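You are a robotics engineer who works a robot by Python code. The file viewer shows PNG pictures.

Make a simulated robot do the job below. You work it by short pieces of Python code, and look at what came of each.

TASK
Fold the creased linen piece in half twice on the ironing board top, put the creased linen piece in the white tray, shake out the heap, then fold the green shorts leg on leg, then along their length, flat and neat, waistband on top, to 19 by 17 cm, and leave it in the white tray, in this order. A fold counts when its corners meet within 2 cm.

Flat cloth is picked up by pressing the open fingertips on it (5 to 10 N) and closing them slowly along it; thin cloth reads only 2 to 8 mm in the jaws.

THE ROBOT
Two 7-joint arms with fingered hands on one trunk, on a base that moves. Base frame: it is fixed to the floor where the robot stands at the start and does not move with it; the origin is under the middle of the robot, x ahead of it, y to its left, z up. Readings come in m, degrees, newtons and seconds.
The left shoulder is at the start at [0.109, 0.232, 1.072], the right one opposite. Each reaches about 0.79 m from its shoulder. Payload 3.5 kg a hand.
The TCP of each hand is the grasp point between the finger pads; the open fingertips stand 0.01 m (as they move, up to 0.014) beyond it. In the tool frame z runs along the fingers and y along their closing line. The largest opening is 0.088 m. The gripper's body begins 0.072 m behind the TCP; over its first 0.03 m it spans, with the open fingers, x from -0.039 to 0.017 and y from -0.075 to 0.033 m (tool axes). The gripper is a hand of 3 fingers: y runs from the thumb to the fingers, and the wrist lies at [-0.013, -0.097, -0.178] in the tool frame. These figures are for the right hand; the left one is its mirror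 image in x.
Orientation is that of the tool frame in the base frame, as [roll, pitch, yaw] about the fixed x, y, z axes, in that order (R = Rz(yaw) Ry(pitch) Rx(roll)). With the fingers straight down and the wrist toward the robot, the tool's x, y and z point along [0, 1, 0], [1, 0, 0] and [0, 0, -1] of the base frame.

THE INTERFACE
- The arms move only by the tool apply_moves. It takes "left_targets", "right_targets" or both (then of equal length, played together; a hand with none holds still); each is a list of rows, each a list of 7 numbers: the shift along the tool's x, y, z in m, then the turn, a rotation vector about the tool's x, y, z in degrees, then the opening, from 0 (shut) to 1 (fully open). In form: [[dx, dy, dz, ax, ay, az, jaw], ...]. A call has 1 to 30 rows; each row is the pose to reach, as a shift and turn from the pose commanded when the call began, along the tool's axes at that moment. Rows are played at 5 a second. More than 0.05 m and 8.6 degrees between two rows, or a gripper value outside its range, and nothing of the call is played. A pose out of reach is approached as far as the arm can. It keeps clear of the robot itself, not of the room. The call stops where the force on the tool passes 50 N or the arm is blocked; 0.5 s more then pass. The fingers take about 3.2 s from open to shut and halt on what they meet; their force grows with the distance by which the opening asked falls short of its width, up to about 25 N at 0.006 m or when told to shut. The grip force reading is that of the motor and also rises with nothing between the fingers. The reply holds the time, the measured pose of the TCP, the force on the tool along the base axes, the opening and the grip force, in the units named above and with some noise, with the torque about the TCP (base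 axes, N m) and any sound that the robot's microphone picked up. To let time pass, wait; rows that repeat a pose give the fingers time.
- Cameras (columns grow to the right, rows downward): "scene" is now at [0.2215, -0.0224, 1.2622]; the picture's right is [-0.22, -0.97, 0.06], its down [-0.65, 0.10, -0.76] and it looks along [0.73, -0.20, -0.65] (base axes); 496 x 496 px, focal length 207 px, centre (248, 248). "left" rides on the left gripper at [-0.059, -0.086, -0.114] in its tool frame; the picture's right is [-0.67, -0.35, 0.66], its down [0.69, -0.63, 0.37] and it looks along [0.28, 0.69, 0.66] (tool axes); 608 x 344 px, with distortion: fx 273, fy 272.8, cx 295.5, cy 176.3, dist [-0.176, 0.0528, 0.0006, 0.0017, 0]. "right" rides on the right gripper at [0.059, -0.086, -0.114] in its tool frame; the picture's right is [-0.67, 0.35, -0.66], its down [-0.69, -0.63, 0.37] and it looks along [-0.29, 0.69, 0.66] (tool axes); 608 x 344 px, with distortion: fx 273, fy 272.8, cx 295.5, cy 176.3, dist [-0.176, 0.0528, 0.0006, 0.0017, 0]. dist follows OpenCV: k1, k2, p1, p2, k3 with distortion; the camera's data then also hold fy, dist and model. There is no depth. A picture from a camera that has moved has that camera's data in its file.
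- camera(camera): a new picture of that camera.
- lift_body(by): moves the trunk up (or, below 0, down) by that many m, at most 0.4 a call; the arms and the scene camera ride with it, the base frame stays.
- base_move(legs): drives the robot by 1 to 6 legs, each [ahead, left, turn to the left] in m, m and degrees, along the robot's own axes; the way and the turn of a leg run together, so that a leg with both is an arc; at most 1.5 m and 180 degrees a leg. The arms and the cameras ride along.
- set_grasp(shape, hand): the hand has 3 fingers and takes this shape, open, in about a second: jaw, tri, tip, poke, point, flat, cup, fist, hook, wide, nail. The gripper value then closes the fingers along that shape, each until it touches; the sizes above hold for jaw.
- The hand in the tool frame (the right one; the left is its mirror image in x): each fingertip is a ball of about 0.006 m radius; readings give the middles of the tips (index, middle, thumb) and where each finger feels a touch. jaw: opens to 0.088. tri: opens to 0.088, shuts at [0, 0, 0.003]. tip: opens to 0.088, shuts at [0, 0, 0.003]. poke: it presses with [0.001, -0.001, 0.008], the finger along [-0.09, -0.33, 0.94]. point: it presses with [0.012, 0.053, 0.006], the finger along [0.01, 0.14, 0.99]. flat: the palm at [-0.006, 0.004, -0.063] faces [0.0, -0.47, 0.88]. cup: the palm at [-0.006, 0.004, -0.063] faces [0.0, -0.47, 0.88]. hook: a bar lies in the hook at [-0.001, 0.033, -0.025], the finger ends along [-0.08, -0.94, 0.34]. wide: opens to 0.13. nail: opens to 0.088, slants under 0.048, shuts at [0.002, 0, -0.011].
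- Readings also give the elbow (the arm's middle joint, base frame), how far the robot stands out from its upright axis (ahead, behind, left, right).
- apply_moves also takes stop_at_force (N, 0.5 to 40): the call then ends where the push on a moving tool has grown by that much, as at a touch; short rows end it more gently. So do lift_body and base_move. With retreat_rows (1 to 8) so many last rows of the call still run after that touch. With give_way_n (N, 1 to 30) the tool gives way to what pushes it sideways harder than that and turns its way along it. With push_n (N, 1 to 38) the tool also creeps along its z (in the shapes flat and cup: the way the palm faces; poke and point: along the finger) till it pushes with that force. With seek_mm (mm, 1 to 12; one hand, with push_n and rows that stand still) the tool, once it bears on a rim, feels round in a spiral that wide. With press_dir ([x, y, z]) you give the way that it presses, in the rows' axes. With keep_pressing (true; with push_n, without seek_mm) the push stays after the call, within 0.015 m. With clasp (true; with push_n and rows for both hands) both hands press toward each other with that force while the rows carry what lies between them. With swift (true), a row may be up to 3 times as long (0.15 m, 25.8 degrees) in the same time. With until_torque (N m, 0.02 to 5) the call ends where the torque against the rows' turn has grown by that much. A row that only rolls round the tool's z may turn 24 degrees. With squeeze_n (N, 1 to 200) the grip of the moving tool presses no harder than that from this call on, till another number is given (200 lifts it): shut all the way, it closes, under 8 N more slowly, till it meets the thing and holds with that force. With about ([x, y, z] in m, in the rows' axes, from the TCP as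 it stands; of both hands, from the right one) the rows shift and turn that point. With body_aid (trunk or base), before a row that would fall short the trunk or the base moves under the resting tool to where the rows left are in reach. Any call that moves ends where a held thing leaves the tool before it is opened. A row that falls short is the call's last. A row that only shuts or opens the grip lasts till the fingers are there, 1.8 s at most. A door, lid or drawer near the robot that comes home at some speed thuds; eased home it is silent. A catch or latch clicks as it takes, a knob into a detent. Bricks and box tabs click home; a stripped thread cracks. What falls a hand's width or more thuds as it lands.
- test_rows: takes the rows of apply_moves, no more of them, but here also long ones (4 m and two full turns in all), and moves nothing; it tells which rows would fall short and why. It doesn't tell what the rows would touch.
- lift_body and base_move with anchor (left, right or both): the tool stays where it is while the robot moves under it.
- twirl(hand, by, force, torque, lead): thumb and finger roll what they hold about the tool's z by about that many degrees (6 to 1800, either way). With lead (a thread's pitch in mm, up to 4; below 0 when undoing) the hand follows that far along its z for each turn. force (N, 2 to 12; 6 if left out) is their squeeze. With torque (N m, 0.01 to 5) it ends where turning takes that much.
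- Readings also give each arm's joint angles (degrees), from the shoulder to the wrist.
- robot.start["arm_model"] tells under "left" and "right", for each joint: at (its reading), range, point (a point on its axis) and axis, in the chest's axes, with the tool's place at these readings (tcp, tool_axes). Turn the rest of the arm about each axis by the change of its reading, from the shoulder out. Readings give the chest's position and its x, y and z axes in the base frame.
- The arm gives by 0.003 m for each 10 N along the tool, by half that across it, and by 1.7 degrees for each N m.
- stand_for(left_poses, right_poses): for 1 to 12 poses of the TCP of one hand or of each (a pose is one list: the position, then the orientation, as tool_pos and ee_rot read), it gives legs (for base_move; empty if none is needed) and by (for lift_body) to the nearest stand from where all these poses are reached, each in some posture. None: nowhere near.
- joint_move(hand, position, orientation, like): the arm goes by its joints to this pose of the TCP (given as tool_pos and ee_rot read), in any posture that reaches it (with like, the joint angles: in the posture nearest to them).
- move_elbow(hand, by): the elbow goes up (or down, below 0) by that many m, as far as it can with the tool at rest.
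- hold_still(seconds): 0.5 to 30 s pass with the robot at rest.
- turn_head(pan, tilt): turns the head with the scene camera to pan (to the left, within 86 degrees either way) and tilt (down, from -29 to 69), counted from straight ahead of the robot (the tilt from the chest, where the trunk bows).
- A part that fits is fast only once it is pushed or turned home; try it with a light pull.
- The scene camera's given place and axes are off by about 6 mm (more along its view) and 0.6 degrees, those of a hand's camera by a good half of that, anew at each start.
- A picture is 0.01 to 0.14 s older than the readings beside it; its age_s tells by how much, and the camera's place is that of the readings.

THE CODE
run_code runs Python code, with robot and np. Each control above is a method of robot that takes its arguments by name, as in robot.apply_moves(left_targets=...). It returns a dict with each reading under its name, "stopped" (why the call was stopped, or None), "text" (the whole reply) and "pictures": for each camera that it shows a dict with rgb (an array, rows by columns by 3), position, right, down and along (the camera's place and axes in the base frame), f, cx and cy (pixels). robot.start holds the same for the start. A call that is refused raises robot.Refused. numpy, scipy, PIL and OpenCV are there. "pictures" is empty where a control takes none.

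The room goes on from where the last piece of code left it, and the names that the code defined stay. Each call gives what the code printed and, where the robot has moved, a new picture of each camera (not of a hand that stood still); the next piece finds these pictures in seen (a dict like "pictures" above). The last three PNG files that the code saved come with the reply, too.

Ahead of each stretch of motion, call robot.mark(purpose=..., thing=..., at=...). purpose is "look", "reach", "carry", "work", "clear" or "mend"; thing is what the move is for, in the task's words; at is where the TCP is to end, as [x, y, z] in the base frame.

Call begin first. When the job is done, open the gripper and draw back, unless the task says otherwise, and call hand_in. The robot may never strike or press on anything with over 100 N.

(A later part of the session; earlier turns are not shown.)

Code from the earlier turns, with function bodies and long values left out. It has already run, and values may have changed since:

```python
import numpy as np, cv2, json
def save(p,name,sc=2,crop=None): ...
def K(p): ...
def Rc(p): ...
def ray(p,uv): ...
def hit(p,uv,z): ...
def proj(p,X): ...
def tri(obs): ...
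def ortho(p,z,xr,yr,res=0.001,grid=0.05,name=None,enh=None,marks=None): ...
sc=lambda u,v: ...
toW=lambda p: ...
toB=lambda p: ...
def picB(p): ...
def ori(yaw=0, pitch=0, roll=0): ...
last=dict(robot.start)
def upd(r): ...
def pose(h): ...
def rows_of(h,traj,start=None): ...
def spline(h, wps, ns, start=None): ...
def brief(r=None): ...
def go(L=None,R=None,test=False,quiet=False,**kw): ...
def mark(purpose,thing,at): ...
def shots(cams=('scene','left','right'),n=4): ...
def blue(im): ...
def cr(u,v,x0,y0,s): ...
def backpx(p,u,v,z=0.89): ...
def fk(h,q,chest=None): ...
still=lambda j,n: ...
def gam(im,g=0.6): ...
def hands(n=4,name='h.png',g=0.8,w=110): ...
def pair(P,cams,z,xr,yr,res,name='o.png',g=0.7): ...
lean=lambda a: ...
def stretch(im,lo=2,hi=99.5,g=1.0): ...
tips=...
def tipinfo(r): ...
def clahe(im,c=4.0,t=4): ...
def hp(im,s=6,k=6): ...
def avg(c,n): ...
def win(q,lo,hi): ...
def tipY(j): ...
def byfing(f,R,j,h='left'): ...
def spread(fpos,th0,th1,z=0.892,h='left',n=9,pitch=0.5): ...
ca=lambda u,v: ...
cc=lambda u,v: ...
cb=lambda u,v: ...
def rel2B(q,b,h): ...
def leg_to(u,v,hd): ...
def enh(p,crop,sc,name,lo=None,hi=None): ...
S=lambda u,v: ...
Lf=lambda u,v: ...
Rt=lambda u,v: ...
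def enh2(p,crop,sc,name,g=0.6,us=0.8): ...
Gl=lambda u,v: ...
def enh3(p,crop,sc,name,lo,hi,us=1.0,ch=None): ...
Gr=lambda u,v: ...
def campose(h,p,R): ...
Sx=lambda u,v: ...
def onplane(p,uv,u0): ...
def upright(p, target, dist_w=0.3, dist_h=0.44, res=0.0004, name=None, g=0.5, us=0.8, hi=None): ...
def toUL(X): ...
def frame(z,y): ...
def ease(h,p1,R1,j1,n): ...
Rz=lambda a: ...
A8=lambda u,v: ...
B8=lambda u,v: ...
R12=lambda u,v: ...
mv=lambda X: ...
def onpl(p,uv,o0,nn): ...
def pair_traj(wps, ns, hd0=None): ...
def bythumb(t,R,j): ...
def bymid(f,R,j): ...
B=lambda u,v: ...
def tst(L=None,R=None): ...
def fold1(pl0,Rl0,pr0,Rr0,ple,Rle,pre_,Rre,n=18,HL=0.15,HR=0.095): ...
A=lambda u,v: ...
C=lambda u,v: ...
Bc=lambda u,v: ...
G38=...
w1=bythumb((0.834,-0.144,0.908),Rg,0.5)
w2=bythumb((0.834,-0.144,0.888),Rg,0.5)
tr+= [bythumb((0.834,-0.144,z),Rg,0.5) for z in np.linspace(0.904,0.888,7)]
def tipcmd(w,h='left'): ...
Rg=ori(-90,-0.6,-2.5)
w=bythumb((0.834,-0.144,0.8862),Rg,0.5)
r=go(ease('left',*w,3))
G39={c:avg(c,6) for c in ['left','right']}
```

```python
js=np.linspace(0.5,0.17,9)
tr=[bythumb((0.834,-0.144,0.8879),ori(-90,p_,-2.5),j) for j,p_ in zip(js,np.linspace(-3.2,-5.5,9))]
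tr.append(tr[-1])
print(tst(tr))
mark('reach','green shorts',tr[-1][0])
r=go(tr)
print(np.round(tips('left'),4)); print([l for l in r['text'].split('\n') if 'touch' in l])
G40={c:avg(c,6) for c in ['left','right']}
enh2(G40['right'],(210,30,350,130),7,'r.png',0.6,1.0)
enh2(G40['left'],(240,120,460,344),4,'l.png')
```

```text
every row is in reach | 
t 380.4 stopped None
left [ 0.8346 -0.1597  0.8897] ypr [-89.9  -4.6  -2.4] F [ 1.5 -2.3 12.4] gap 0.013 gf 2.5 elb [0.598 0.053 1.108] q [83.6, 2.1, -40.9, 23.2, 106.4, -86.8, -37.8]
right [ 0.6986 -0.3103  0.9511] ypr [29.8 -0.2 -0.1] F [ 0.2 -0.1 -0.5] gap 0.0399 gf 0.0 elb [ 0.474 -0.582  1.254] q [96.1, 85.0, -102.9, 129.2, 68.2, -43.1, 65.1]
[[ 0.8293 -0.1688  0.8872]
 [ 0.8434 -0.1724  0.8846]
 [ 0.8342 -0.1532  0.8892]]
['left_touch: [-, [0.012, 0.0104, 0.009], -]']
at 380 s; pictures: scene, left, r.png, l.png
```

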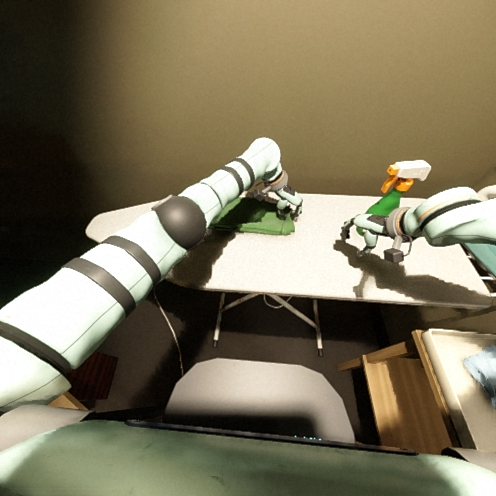

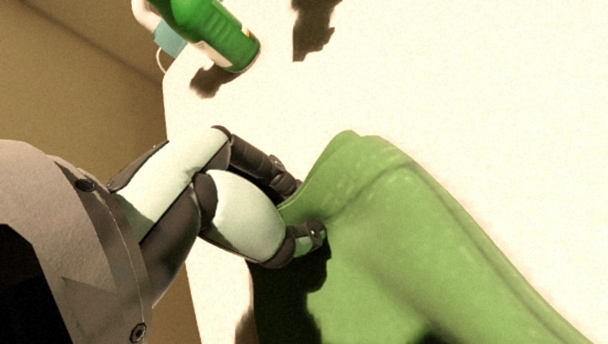

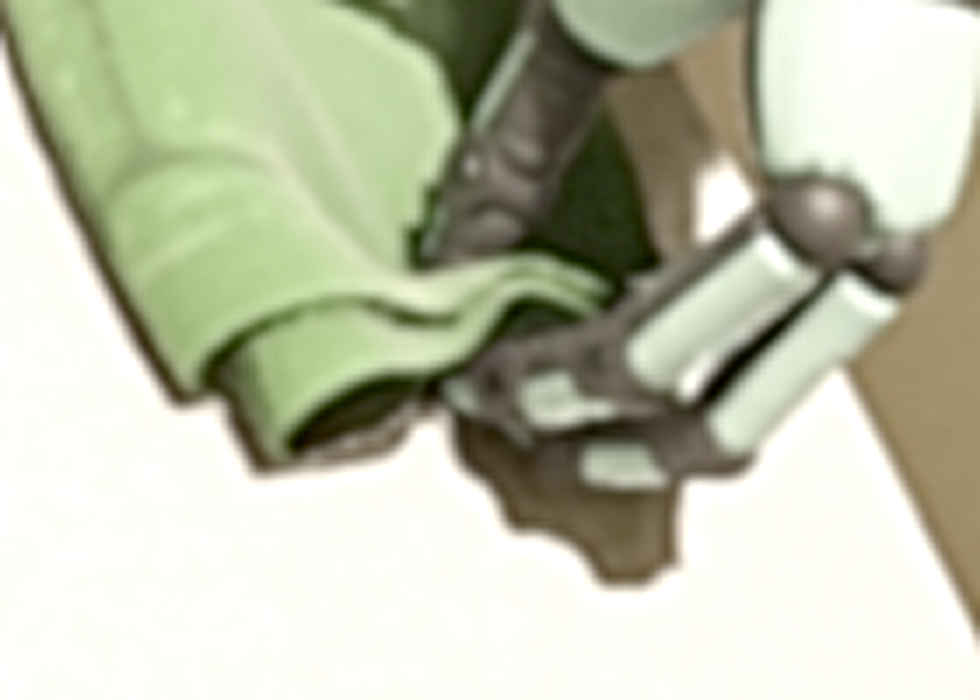

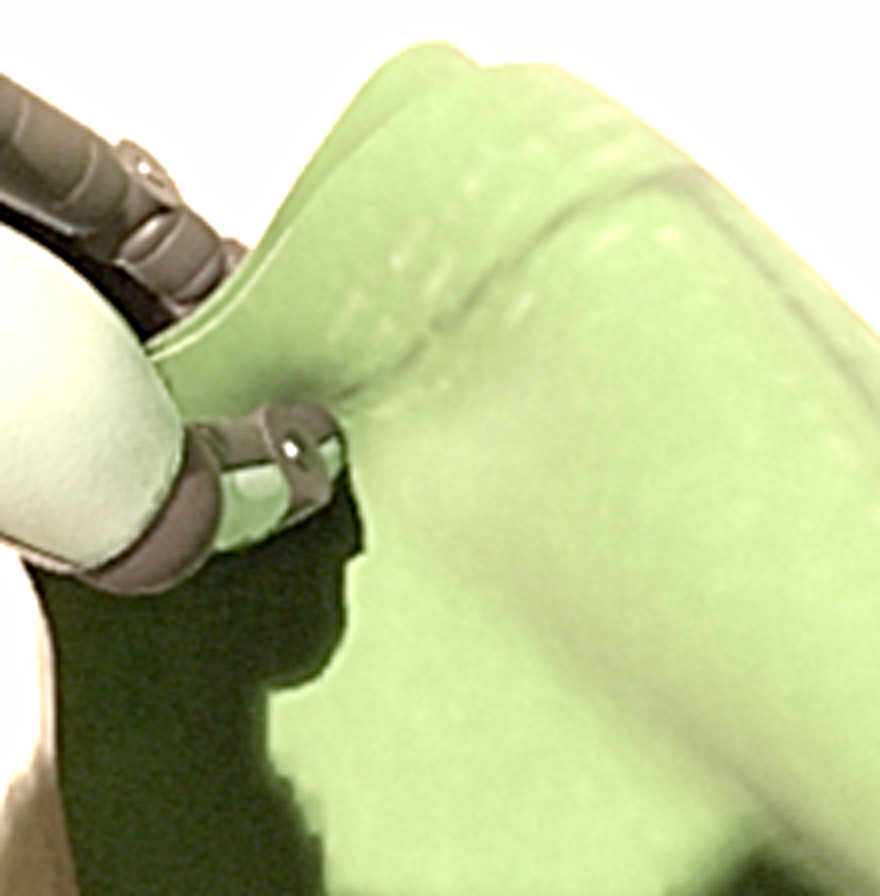

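```python
Rg=ori(-90,-4,-2)
tr=[(np.array([0.8345,v_,z_]),Rg,j) for v_,z_,j in [(-0.158,0.8885,0.11),(-0.157,0.889,0.05),(-0.156,0.8895,0),(-0.156,0.890,0),(-0.156,0.8905,0),(-0.156,0.891,0)]]
mark('work','green shorts',(0.8345,-0.150,0.925))
r=go(tr,squeeze_n=15)
print(np.round(tips('left'),4))
r=go(ease('left',(0.8345,-0.150,0.925),ori(-90,-2,2),0,5))
print(np.round(tips('left'),4))
G41={c:avg(c,6) for c in ['left','right']}
enh2(G41['right'],(210,10,360,120),7,'r.png',0.5,1.0)
enh2(G41['left'],(240,120,460,344),4,'l.png')
```

```text
t 381.8 stopped None
left [ 0.8335 -0.1562  0.8898] ypr [-90.2  -3.9  -2.2] F [-0.1 -3.7  9.7] gap 0.0097 gf 14.9 elb [0.599 0.065 1.1  ] q [81.7, 4.0, -40.9, 27.8, 106.4, -87.3, -36.4]
right [ 0.6988 -0.3104  0.951 ] ypr [29.8 -0.2  0. ] F [ 0.2 -0.  -0.2] gap 0.0399 gf 0.0 elb [ 0.474 -0.582  1.254] q [96.1, 85.0, -102.9, 129.2, 68.3, -43.1, 65.1]
[[ 0.8296 -0.1653  0.8862]
 [ 0.8432 -0.1654  0.8863]
 [ 0.8325 -0.1512  0.8896]]
t 383.8 stopped None
left [ 0.834  -0.1459  0.9202] ypr [-90.   -2.5   2. ] F [ 1.4 -0.1 -0.9] gap 0.0084 gf 15.4 elb [0.602 0.11  1.086] q [77.1, 11.7, -41.6, 47.5, 104.3, -87.9, -27.1]
right [ 0.6997 -0.31    0.9508] ypr [29.8 -0.2  0. ] F [ 0.1 -0.5  0. ] gap 0.0399 gf 0.0 elb [ 0.473 -0.583  1.254] q [96.1, 85.2, -102.8, 129.4, 68.2, -43.1, 65.1]
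[[ 0.8293 -0.1549  0.9165]
 [ 0.8426 -0.1533  0.9184]
 [ 0.833  -0.1409  0.9198]]
at 384 s; pictures: scene, left, r.png, l.png
```

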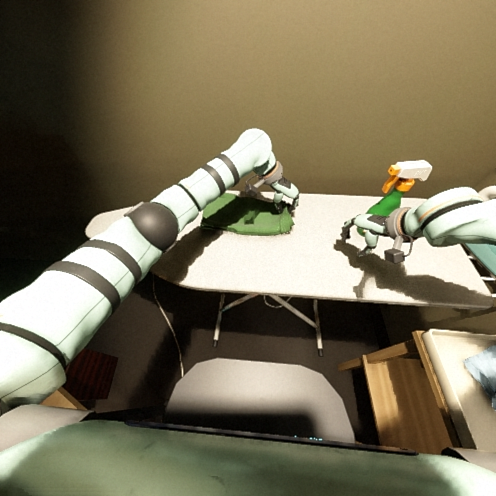

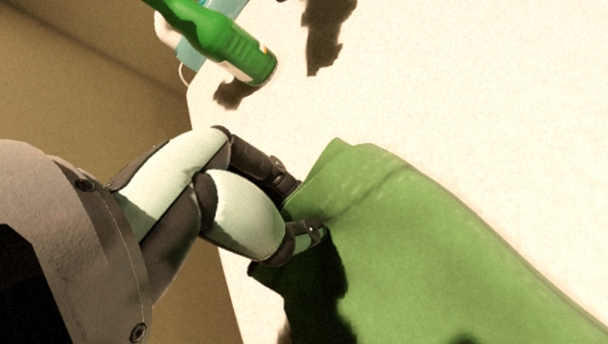

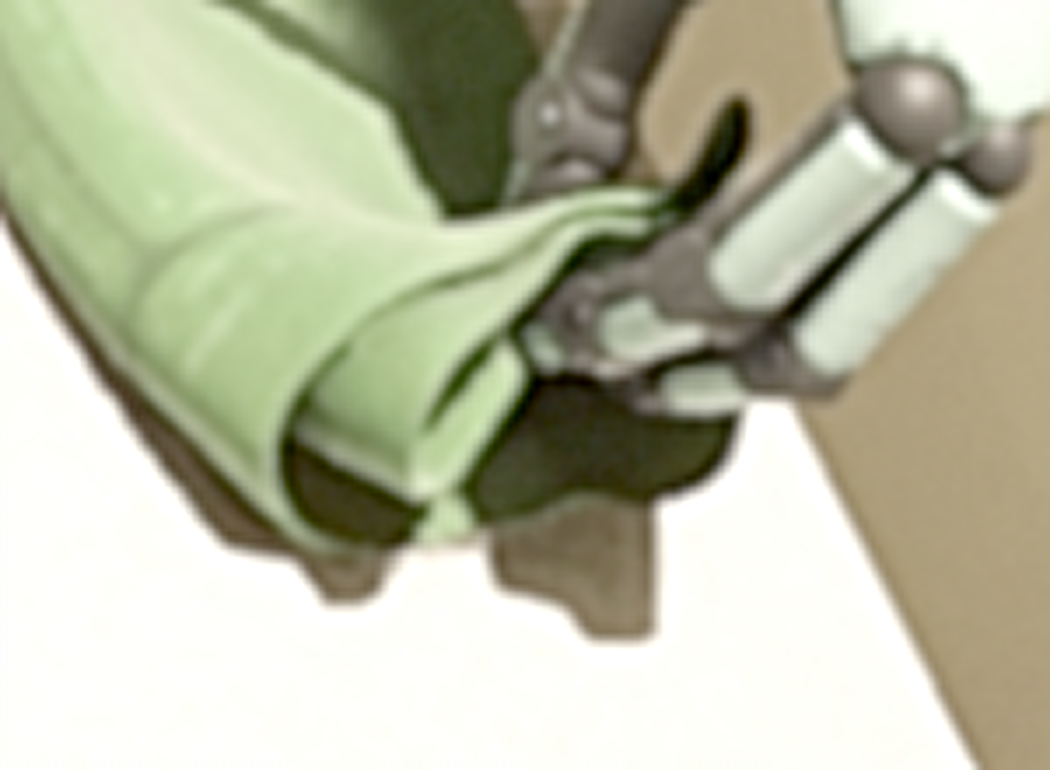

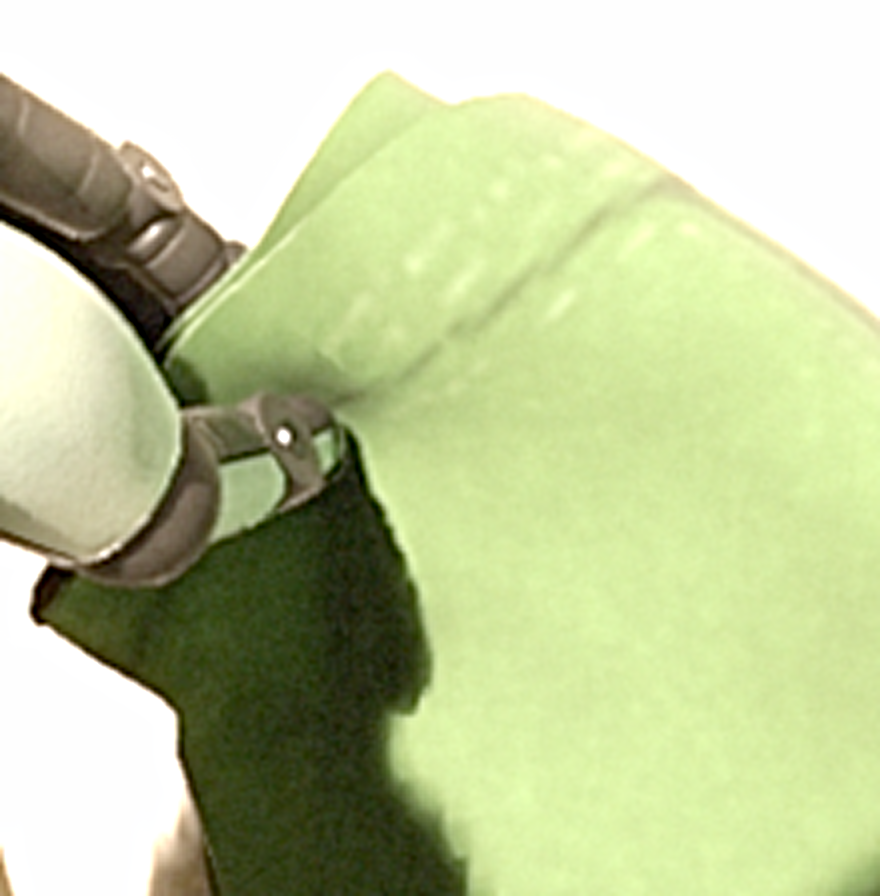

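```python
tr=spline('left',[((0.835,-0.105,0.952),ori(-90,0,2),0),((0.836,-0.058,0.968),ori(-90,8,2),0),((0.837,0.005,0.928),ori(-90,20,2),0)],[4,4,6])
print(tst(tr))
mark('work','green shorts',tr[-1][0])
r=go(tr)
G42={c:avg(c,5) for c in ['left','right','scene']}
save(gam(G42['scene']['rgb']),'s.png',6,(180,150,340,260))
ortho(G42['scene'],0.885,(0.70,1.0),(-0.2,0.2),res=0.0005,name='o.png')
```

```text
every row is in reach | 
t 387.8 stopped None
left [0.8368 0.0055 0.928 ] ypr [-89.8  19.9   1.9] F [-0.2  0.9 -0.9] gap 0.0084 gf 14.9 elb [0.564 0.234 1.031] q [58.7, 29.5, -23.6, 59.9, 124.7, -94.0, -42.7]
right [ 0.6996 -0.3095  0.9508] ypr [29.8 -0.3 -0.1] F [-0.4 -0.3 -1.4] gap 0.0399 gf 0.2 elb [ 0.473 -0.583  1.254] q [96.1, 85.2, -102.9, 129.4, 68.2, -43.0, 65.1]
at 388 s; pictures: scene, left, s.png, o.png
```

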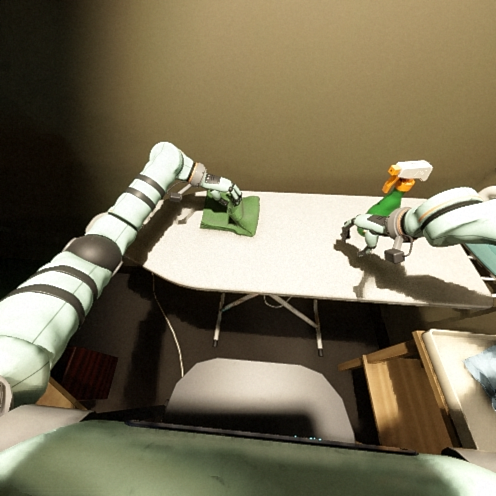

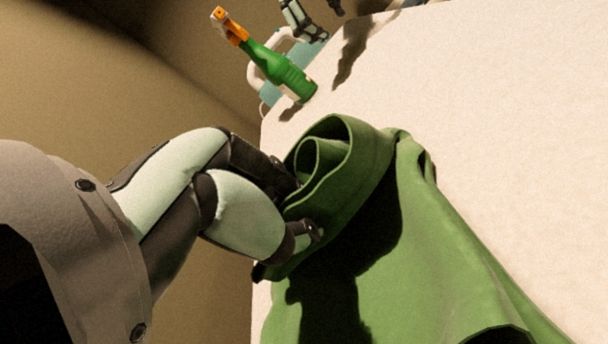

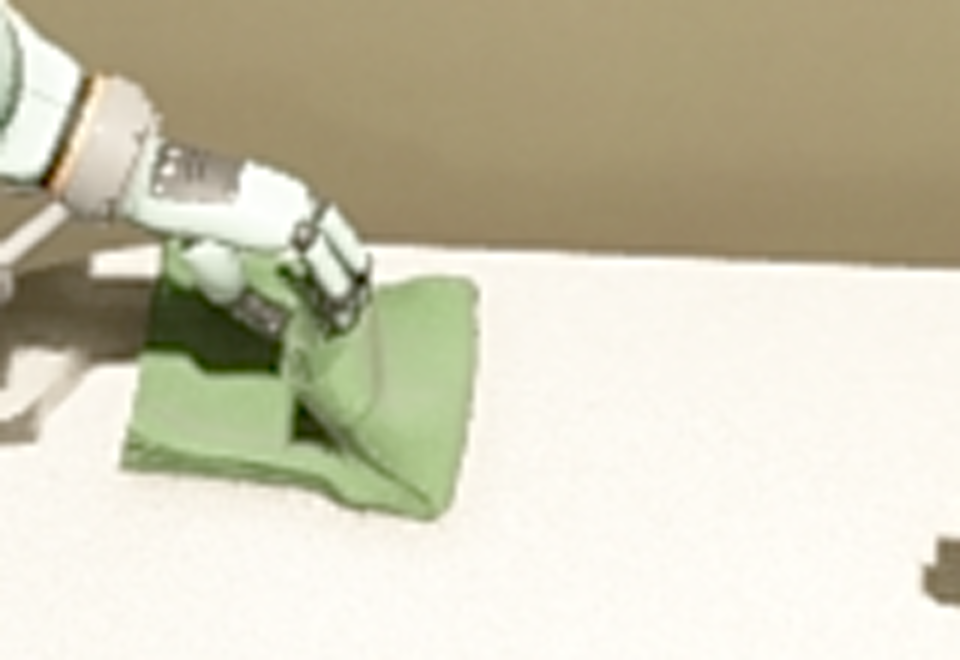

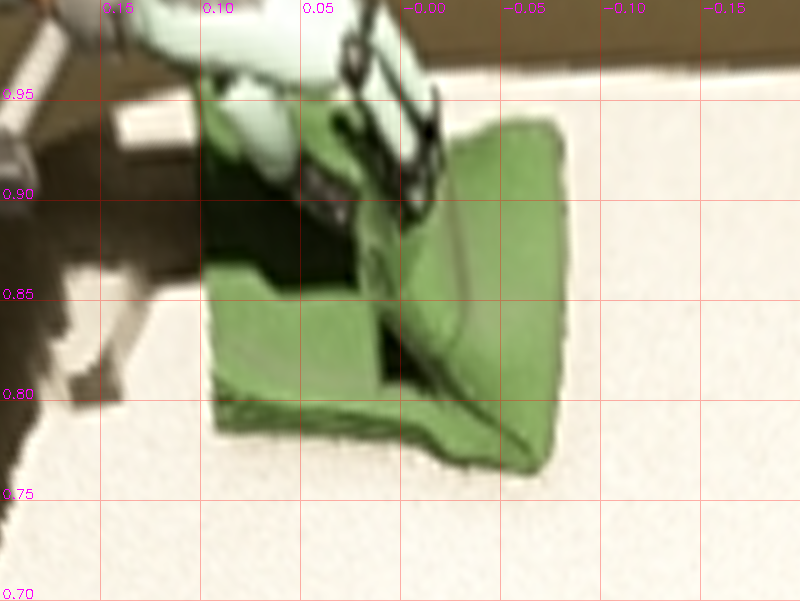

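```python
tr=spline('left',[((0.835,0.030,0.914),ori(-90,24,2),0),((0.834,0.047,0.903),ori(-90,26,2),0)],[4,4])
print(tst(tr))
mark('work','green shorts',tr[-1][0])
r=go(tr)
print(np.round(tips('left'),4))
G43={c:avg(c,5) for c in ['left','right','scene']}
save(gam(G43['scene']['rgb']),'s.png',6,(180,150,340,260))
ortho(G43['scene'],0.885,(0.70,1.0),(-0.2,0.2),res=0.0005,name='o.png')
enh2(G43['left'],(220,90,520,344),3,'l.png')
```

```text
every row is in reach | 
t 389.7 stopped None
left [0.8347 0.0472 0.9031] ypr [-90.2  25.9   2. ] F [-1.6  1.4 -1.3] gap 0.0084 gf 14.5 elb [0.553 0.244 1.019] q [55.1, 30.3, -18.7, 53.0, 131.7, -98.8, -51.8]
right [ 0.6996 -0.3095  0.9508] ypr [29.8 -0.3 -0.1] F [-0.4 -0.3 -1.4] gap 0.0399 gf 0.0 elb [ 0.473 -0.583  1.254] q [96.1, 85.2, -102.9, 129.4, 68.2, -43.0, 65.0]
[[0.83   0.0376 0.9041]
 [0.8433 0.0397 0.905 ]
 [0.8337 0.0514 0.9003]]
at 390 s; pictures: scene, left, s.png, o.png, l.png
```

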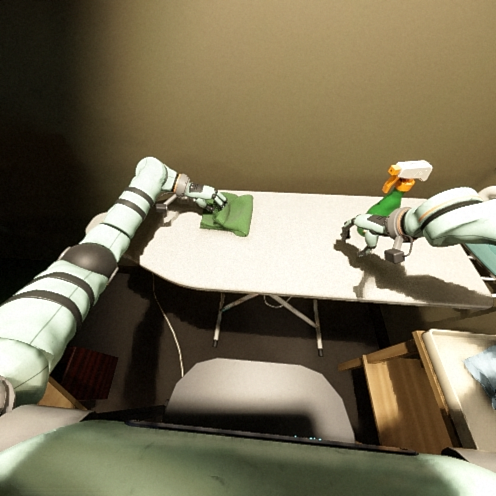

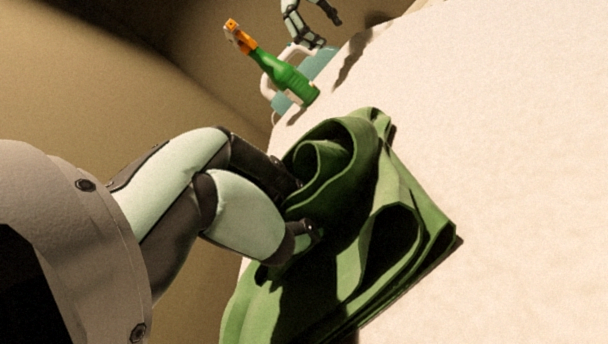

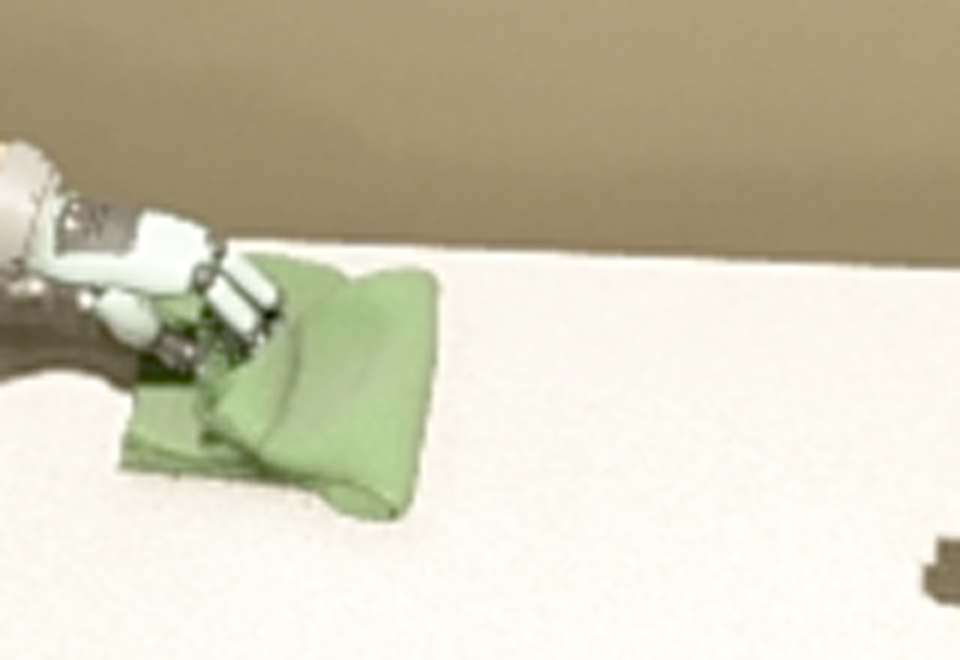

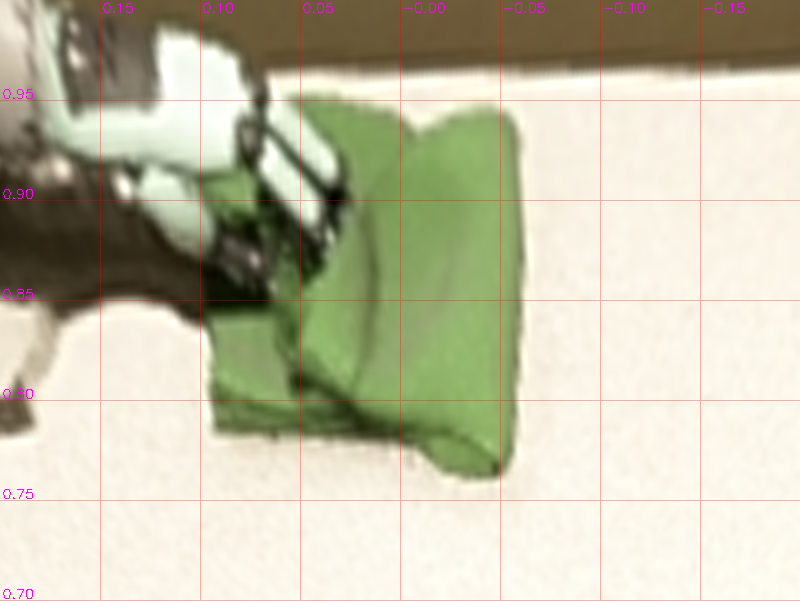

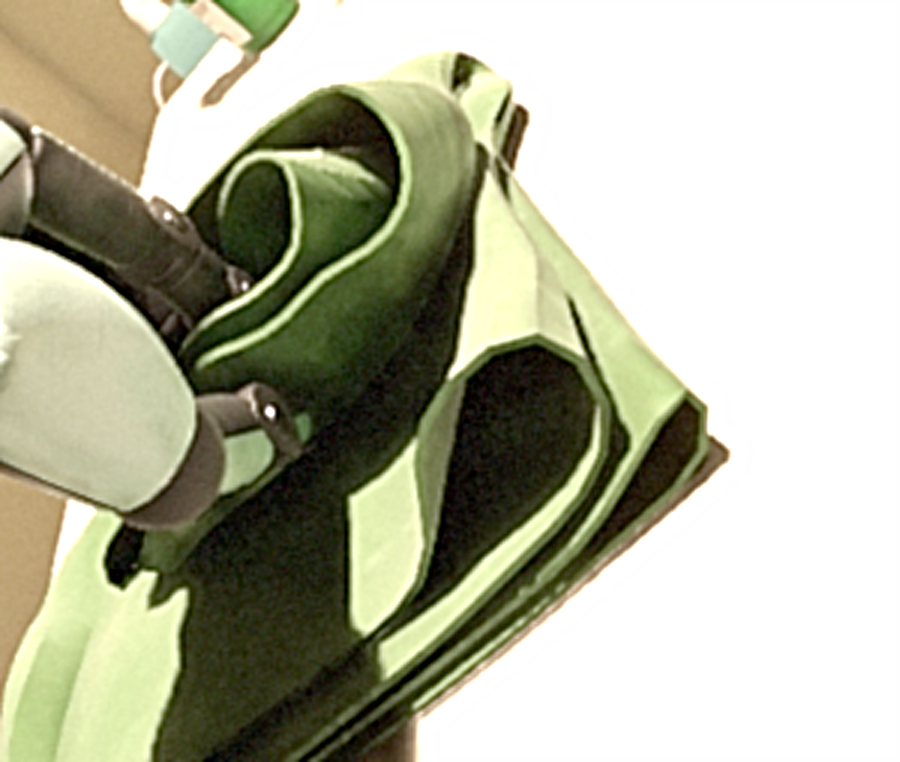

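```python
f0=np.array([0.836,0.0395,0.9045])
tr=[byfing(f0+[0,0.002*s,0.006*s],ori(-90,26-12*s,2),0.04+0.32*s) for s in np.linspace(1/7,1,7)]
print(tipcmd(tr[-1]), tst(tr))
mark('clear','green shorts',tr[-1][0])
r=go(tr)
print(np.round(tips('left'),4))
G44={c:avg(c,5) for c in ['left','scene']}
save(gam(G44['scene']['rgb']),'s.png',6,(180,150,340,260))
enh2(G44['left'],(220,90,520,344),3,'l.png')
```

```text
[[0.8292 0.0539 0.9071]
 [0.8426 0.0559 0.9084]
 [0.8329 0.0682 0.9062]] every row is in reach | 
t 391.6 stopped None
left [0.834  0.0635 0.9074] ypr [-89.8  14.5   2.3] F [ 0.6  0.9 -0.6] gap 0.0278 gf 0.1 elb [0.555 0.261 1.036] q [57.1, 34.9, -25.2, 59.4, 126.1, -97.1, -45.1]
right [ 0.6995 -0.3093  0.9509] ypr [29.8 -0.3 -0.1] F [ 0.6 -0.6 -0.5] gap 0.0399 gf 0.0 elb [ 0.473 -0.583  1.254] q [96.1, 85.2, -102.9, 129.4, 68.2, -43.0, 65.0]
[[0.8296 0.0413 0.9087]
 [0.8431 0.0421 0.9099]
 [0.8338 0.084  0.8991]]
at 392 s; pictures: scene, left, s.png, l.png
```

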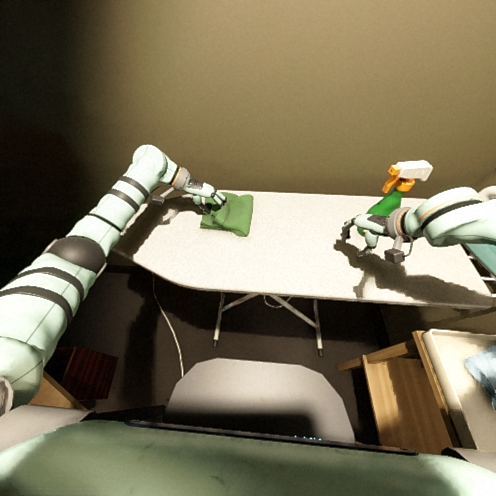

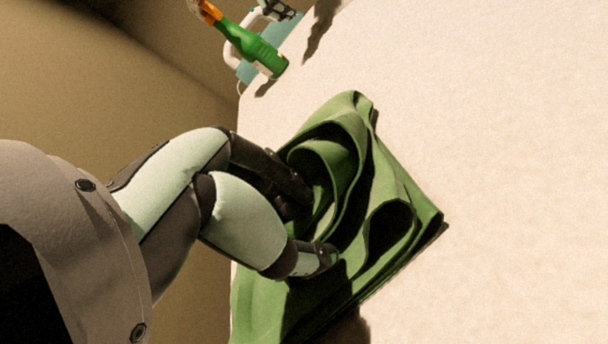

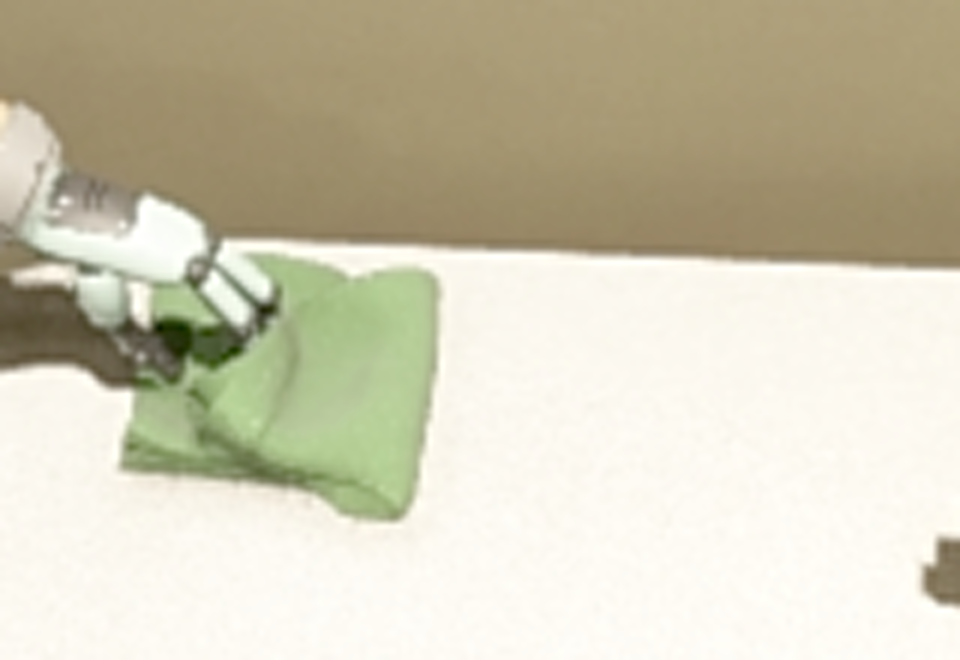

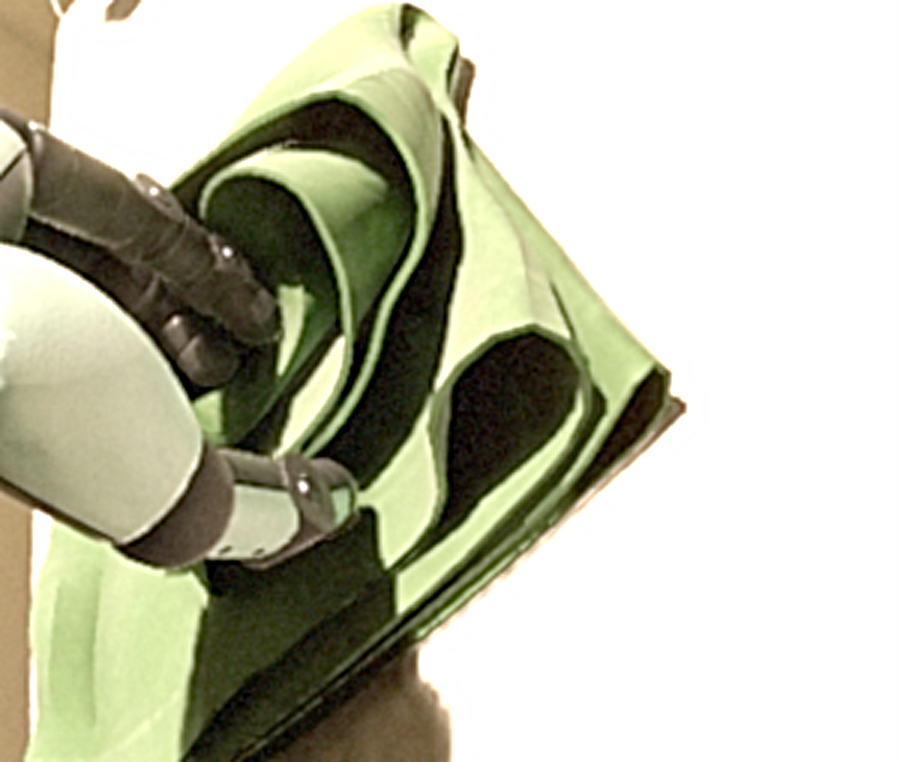

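```python
tr=spline('left',[byfing((0.836,0.066,0.914),ori(-90,12,2),0.4),byfing((0.836,0.092,0.93),ori(-90,6,2),0.45),byfing((0.838,0.095,0.975),ori(-90,-5,2),0.5)],[4,3,4])
print(tst(tr))
mark('clear','green shorts',tr[-1][0])
r=go(tr)
G45={c:avg(c,5) for c in ['left','scene']}
save(gam(G45['scene']['rgb']),'s.png',6,(180,150,340,260))
enh2(G45['left'],(220,20,520,300),3,'l.png')
ortho(G45['scene'],0.885,(0.70,1.0),(-0.2,0.2),res=0.0005,name='o.png')
```

```text
every row is in reach | 
t 394.2 stopped None
left [0.8356 0.1222 0.981 ] ypr [-90.3  -5.4   1.8] F [-0.2  0.3 -1.2] gap 0.0428 gf 0.1 elb [0.572 0.283 1.105] q [68.4, 44.3, -33.7, 64.1, 127.5, -111.2, -28.4]
right [ 0.6996 -0.3095  0.9507] ypr [29.8 -0.3 -0.1] F [ 0.7 -0.5 -0.5] gap 0.0399 gf 0.0 elb [ 0.473 -0.583  1.254] q [96.1, 85.2, -102.9, 129.4, 68.2, -43.0, 65.0]
at 394 s; pictures: scene, left, s.png, l.png, o.png
```

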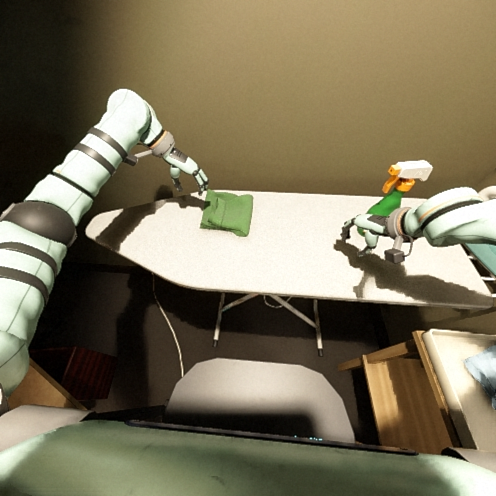

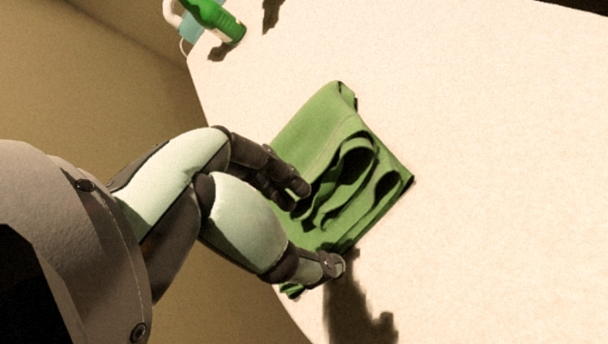

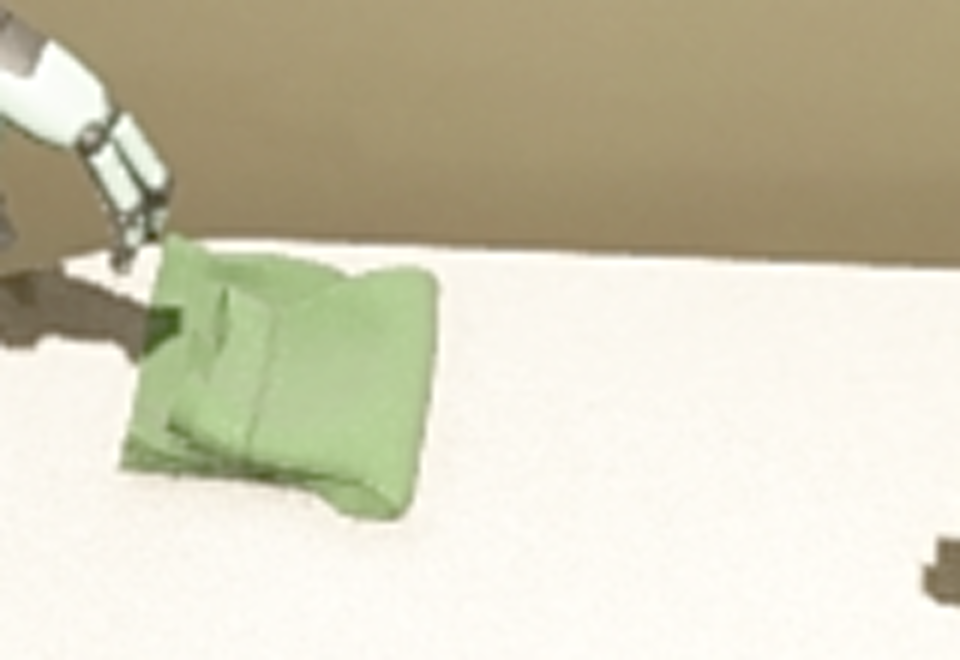

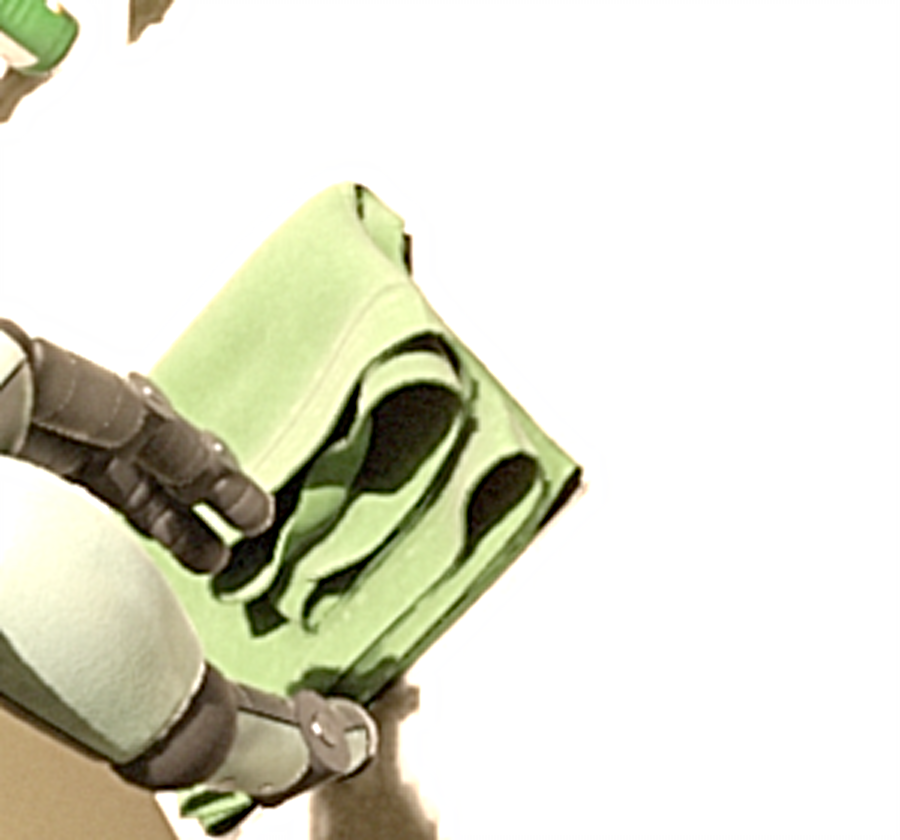

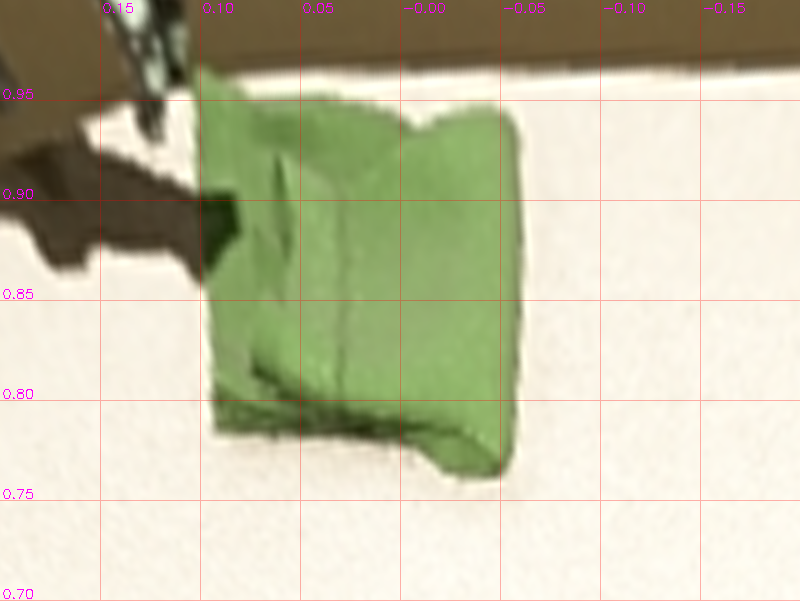

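```python
G45['left']=avg('left',10); G45['scene']=avg('scene',10); G45['right']=avg('right',4)
enh2(G45['left'],(270,110,420,250),7,'l.png',0.5,1.0)
enh2(G45['scene'],(195,183,260,243),15,'s.png',1.3,1.0)
ortho(G45['left'],0.882,(0.70,1.0),(-0.12,0.18),res=0.0004,grid=0.02,name='o.png',enh=gam)
print(G45['scene']['position'],G45['left']['position'])
```

```text
[ 0.38811972 -0.09040258  1.3601    ] [0.77351774 0.19809937 1.1004    ]
at 394 s; pictures: l.png, s.png, o.png
```

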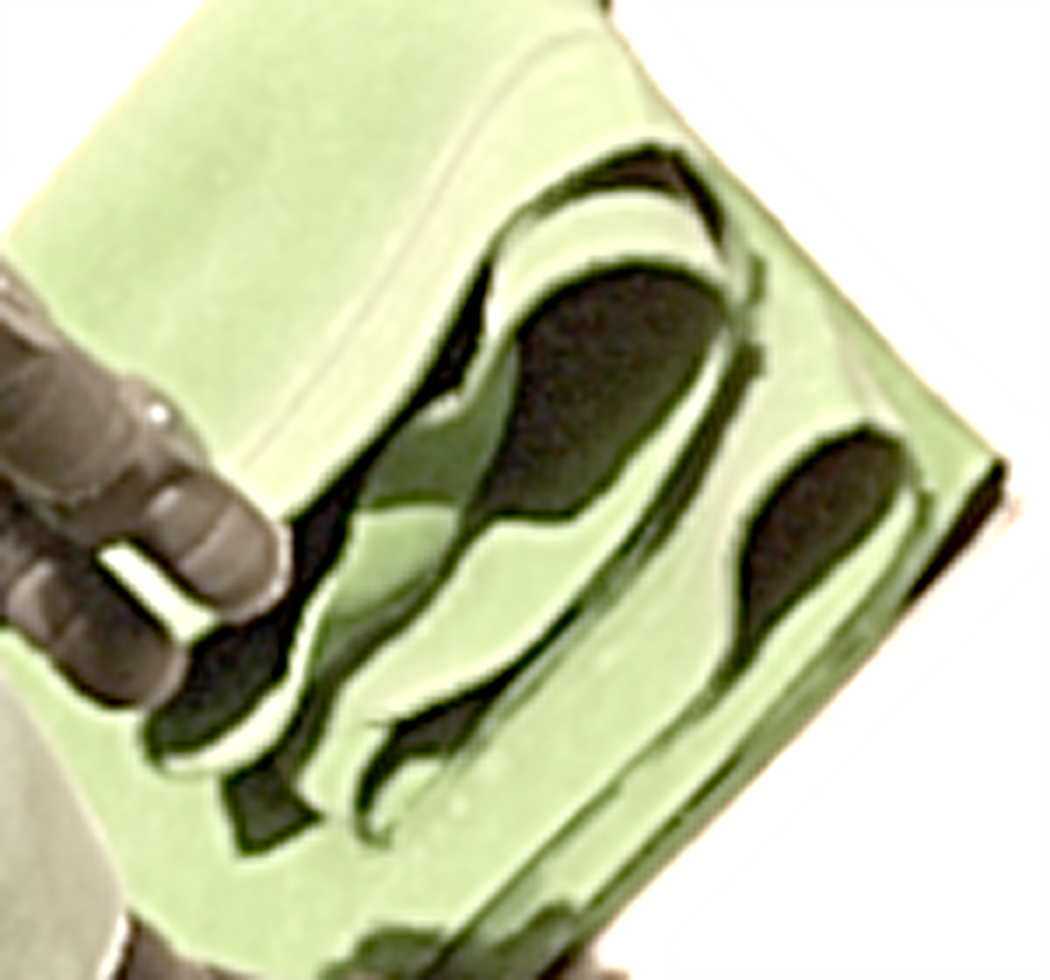

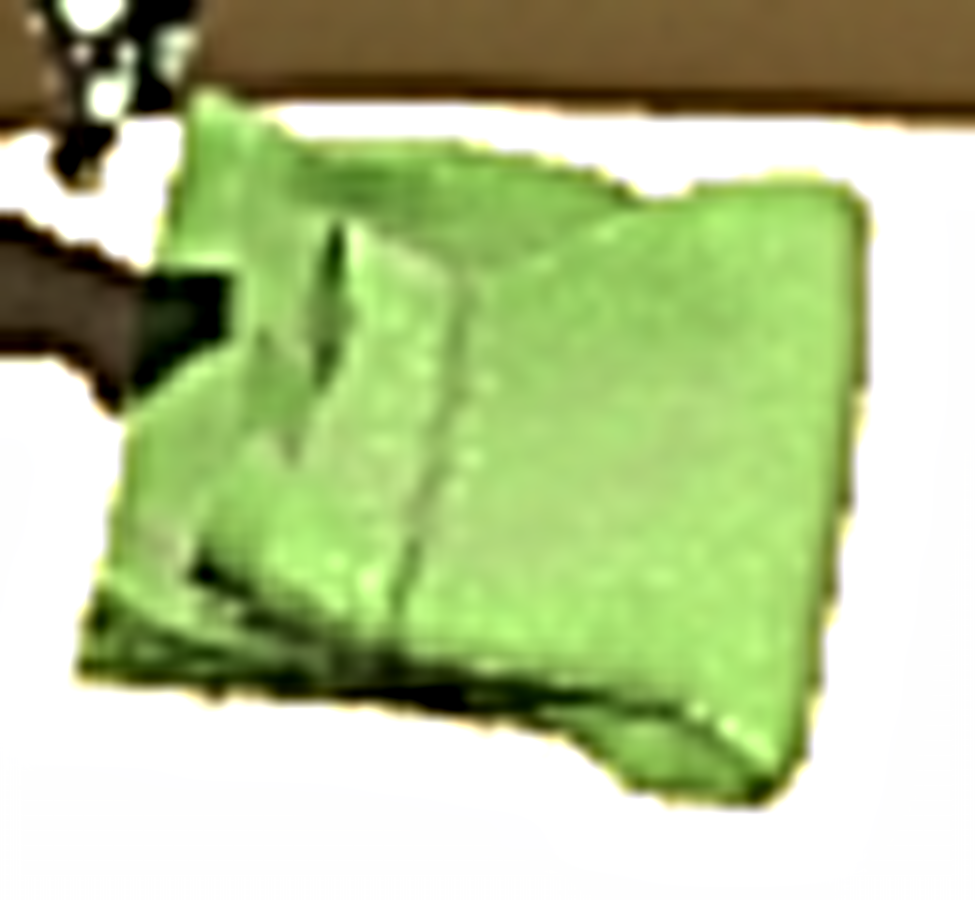

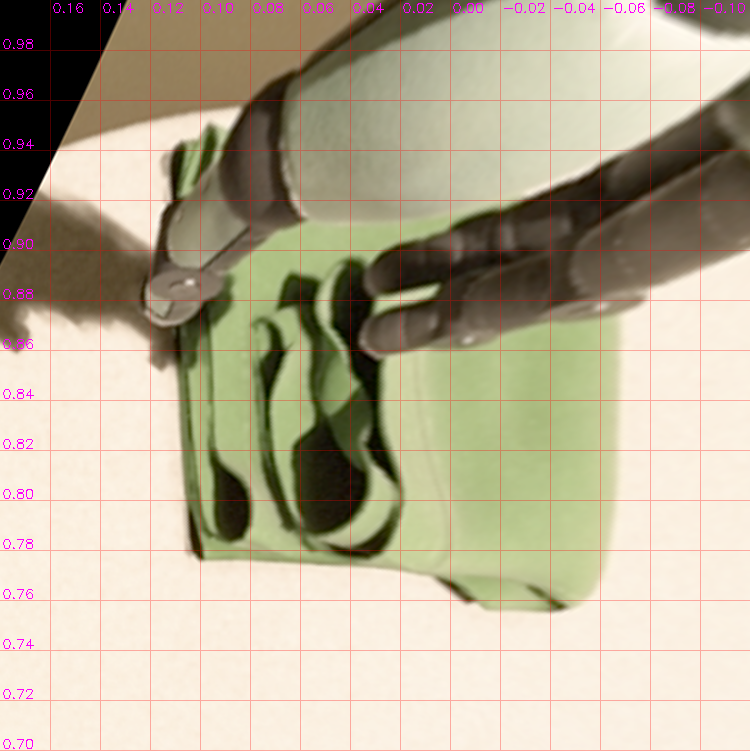

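```python
Rg=ori(-90,-5,-1.5)
tr=spline('left',[((0.838,0.03,0.972),ori(-90,-5,0),0.55),bythumb((0.84,-0.016,0.935),Rg,0.58),bythumb((0.84,-0.017,0.912),Rg,0.58)],[4,4,3])
print(tst(tr))
mark('reach','green shorts',tr[-1][0])
r=go(tr)
print(np.round(tips('left'),4))
G46={c:avg(c,5) for c in ['left','scene','right']}
enh2(G46['left'],(220,90,520,344),3,'l.png')
ortho(G46['left'],0.89,(0.72,0.96),(-0.12,0.06),res=0.0003,grid=0.02,name='o.png',enh=gam)
save(gam(G46['scene']['rgb']),'s.png',6,(180,150,340,260))
```

```text
every row is in reach | 
t 396.7 stopped None
left [ 0.841  -0.0491  0.912 ] ypr [-89.9  -4.9  -1.5] F [0.4 0.  1.2] gap 0.0512 gf 0.2 elb [0.601 0.167 1.08 ] q [73.2, 21.7, -40.3, 51.1, 111.9, -96.8, -27.8]
right [ 0.6996 -0.3099  0.9507] ypr [29.8 -0.3  0. ] F [ 0.1 -0.6  0.4] gap 0.0399 gf 0.1 elb [ 0.473 -0.583  1.254] q [96.1, 85.2, -102.9, 129.4, 68.2, -43.0, 65.1]
[[ 0.8354 -0.0801  0.9055]
 [ 0.8499 -0.0805  0.9061]
 [ 0.841  -0.0167  0.912 ]]
at 397 s; pictures: scene, left, l.png, o.png, s.png
```

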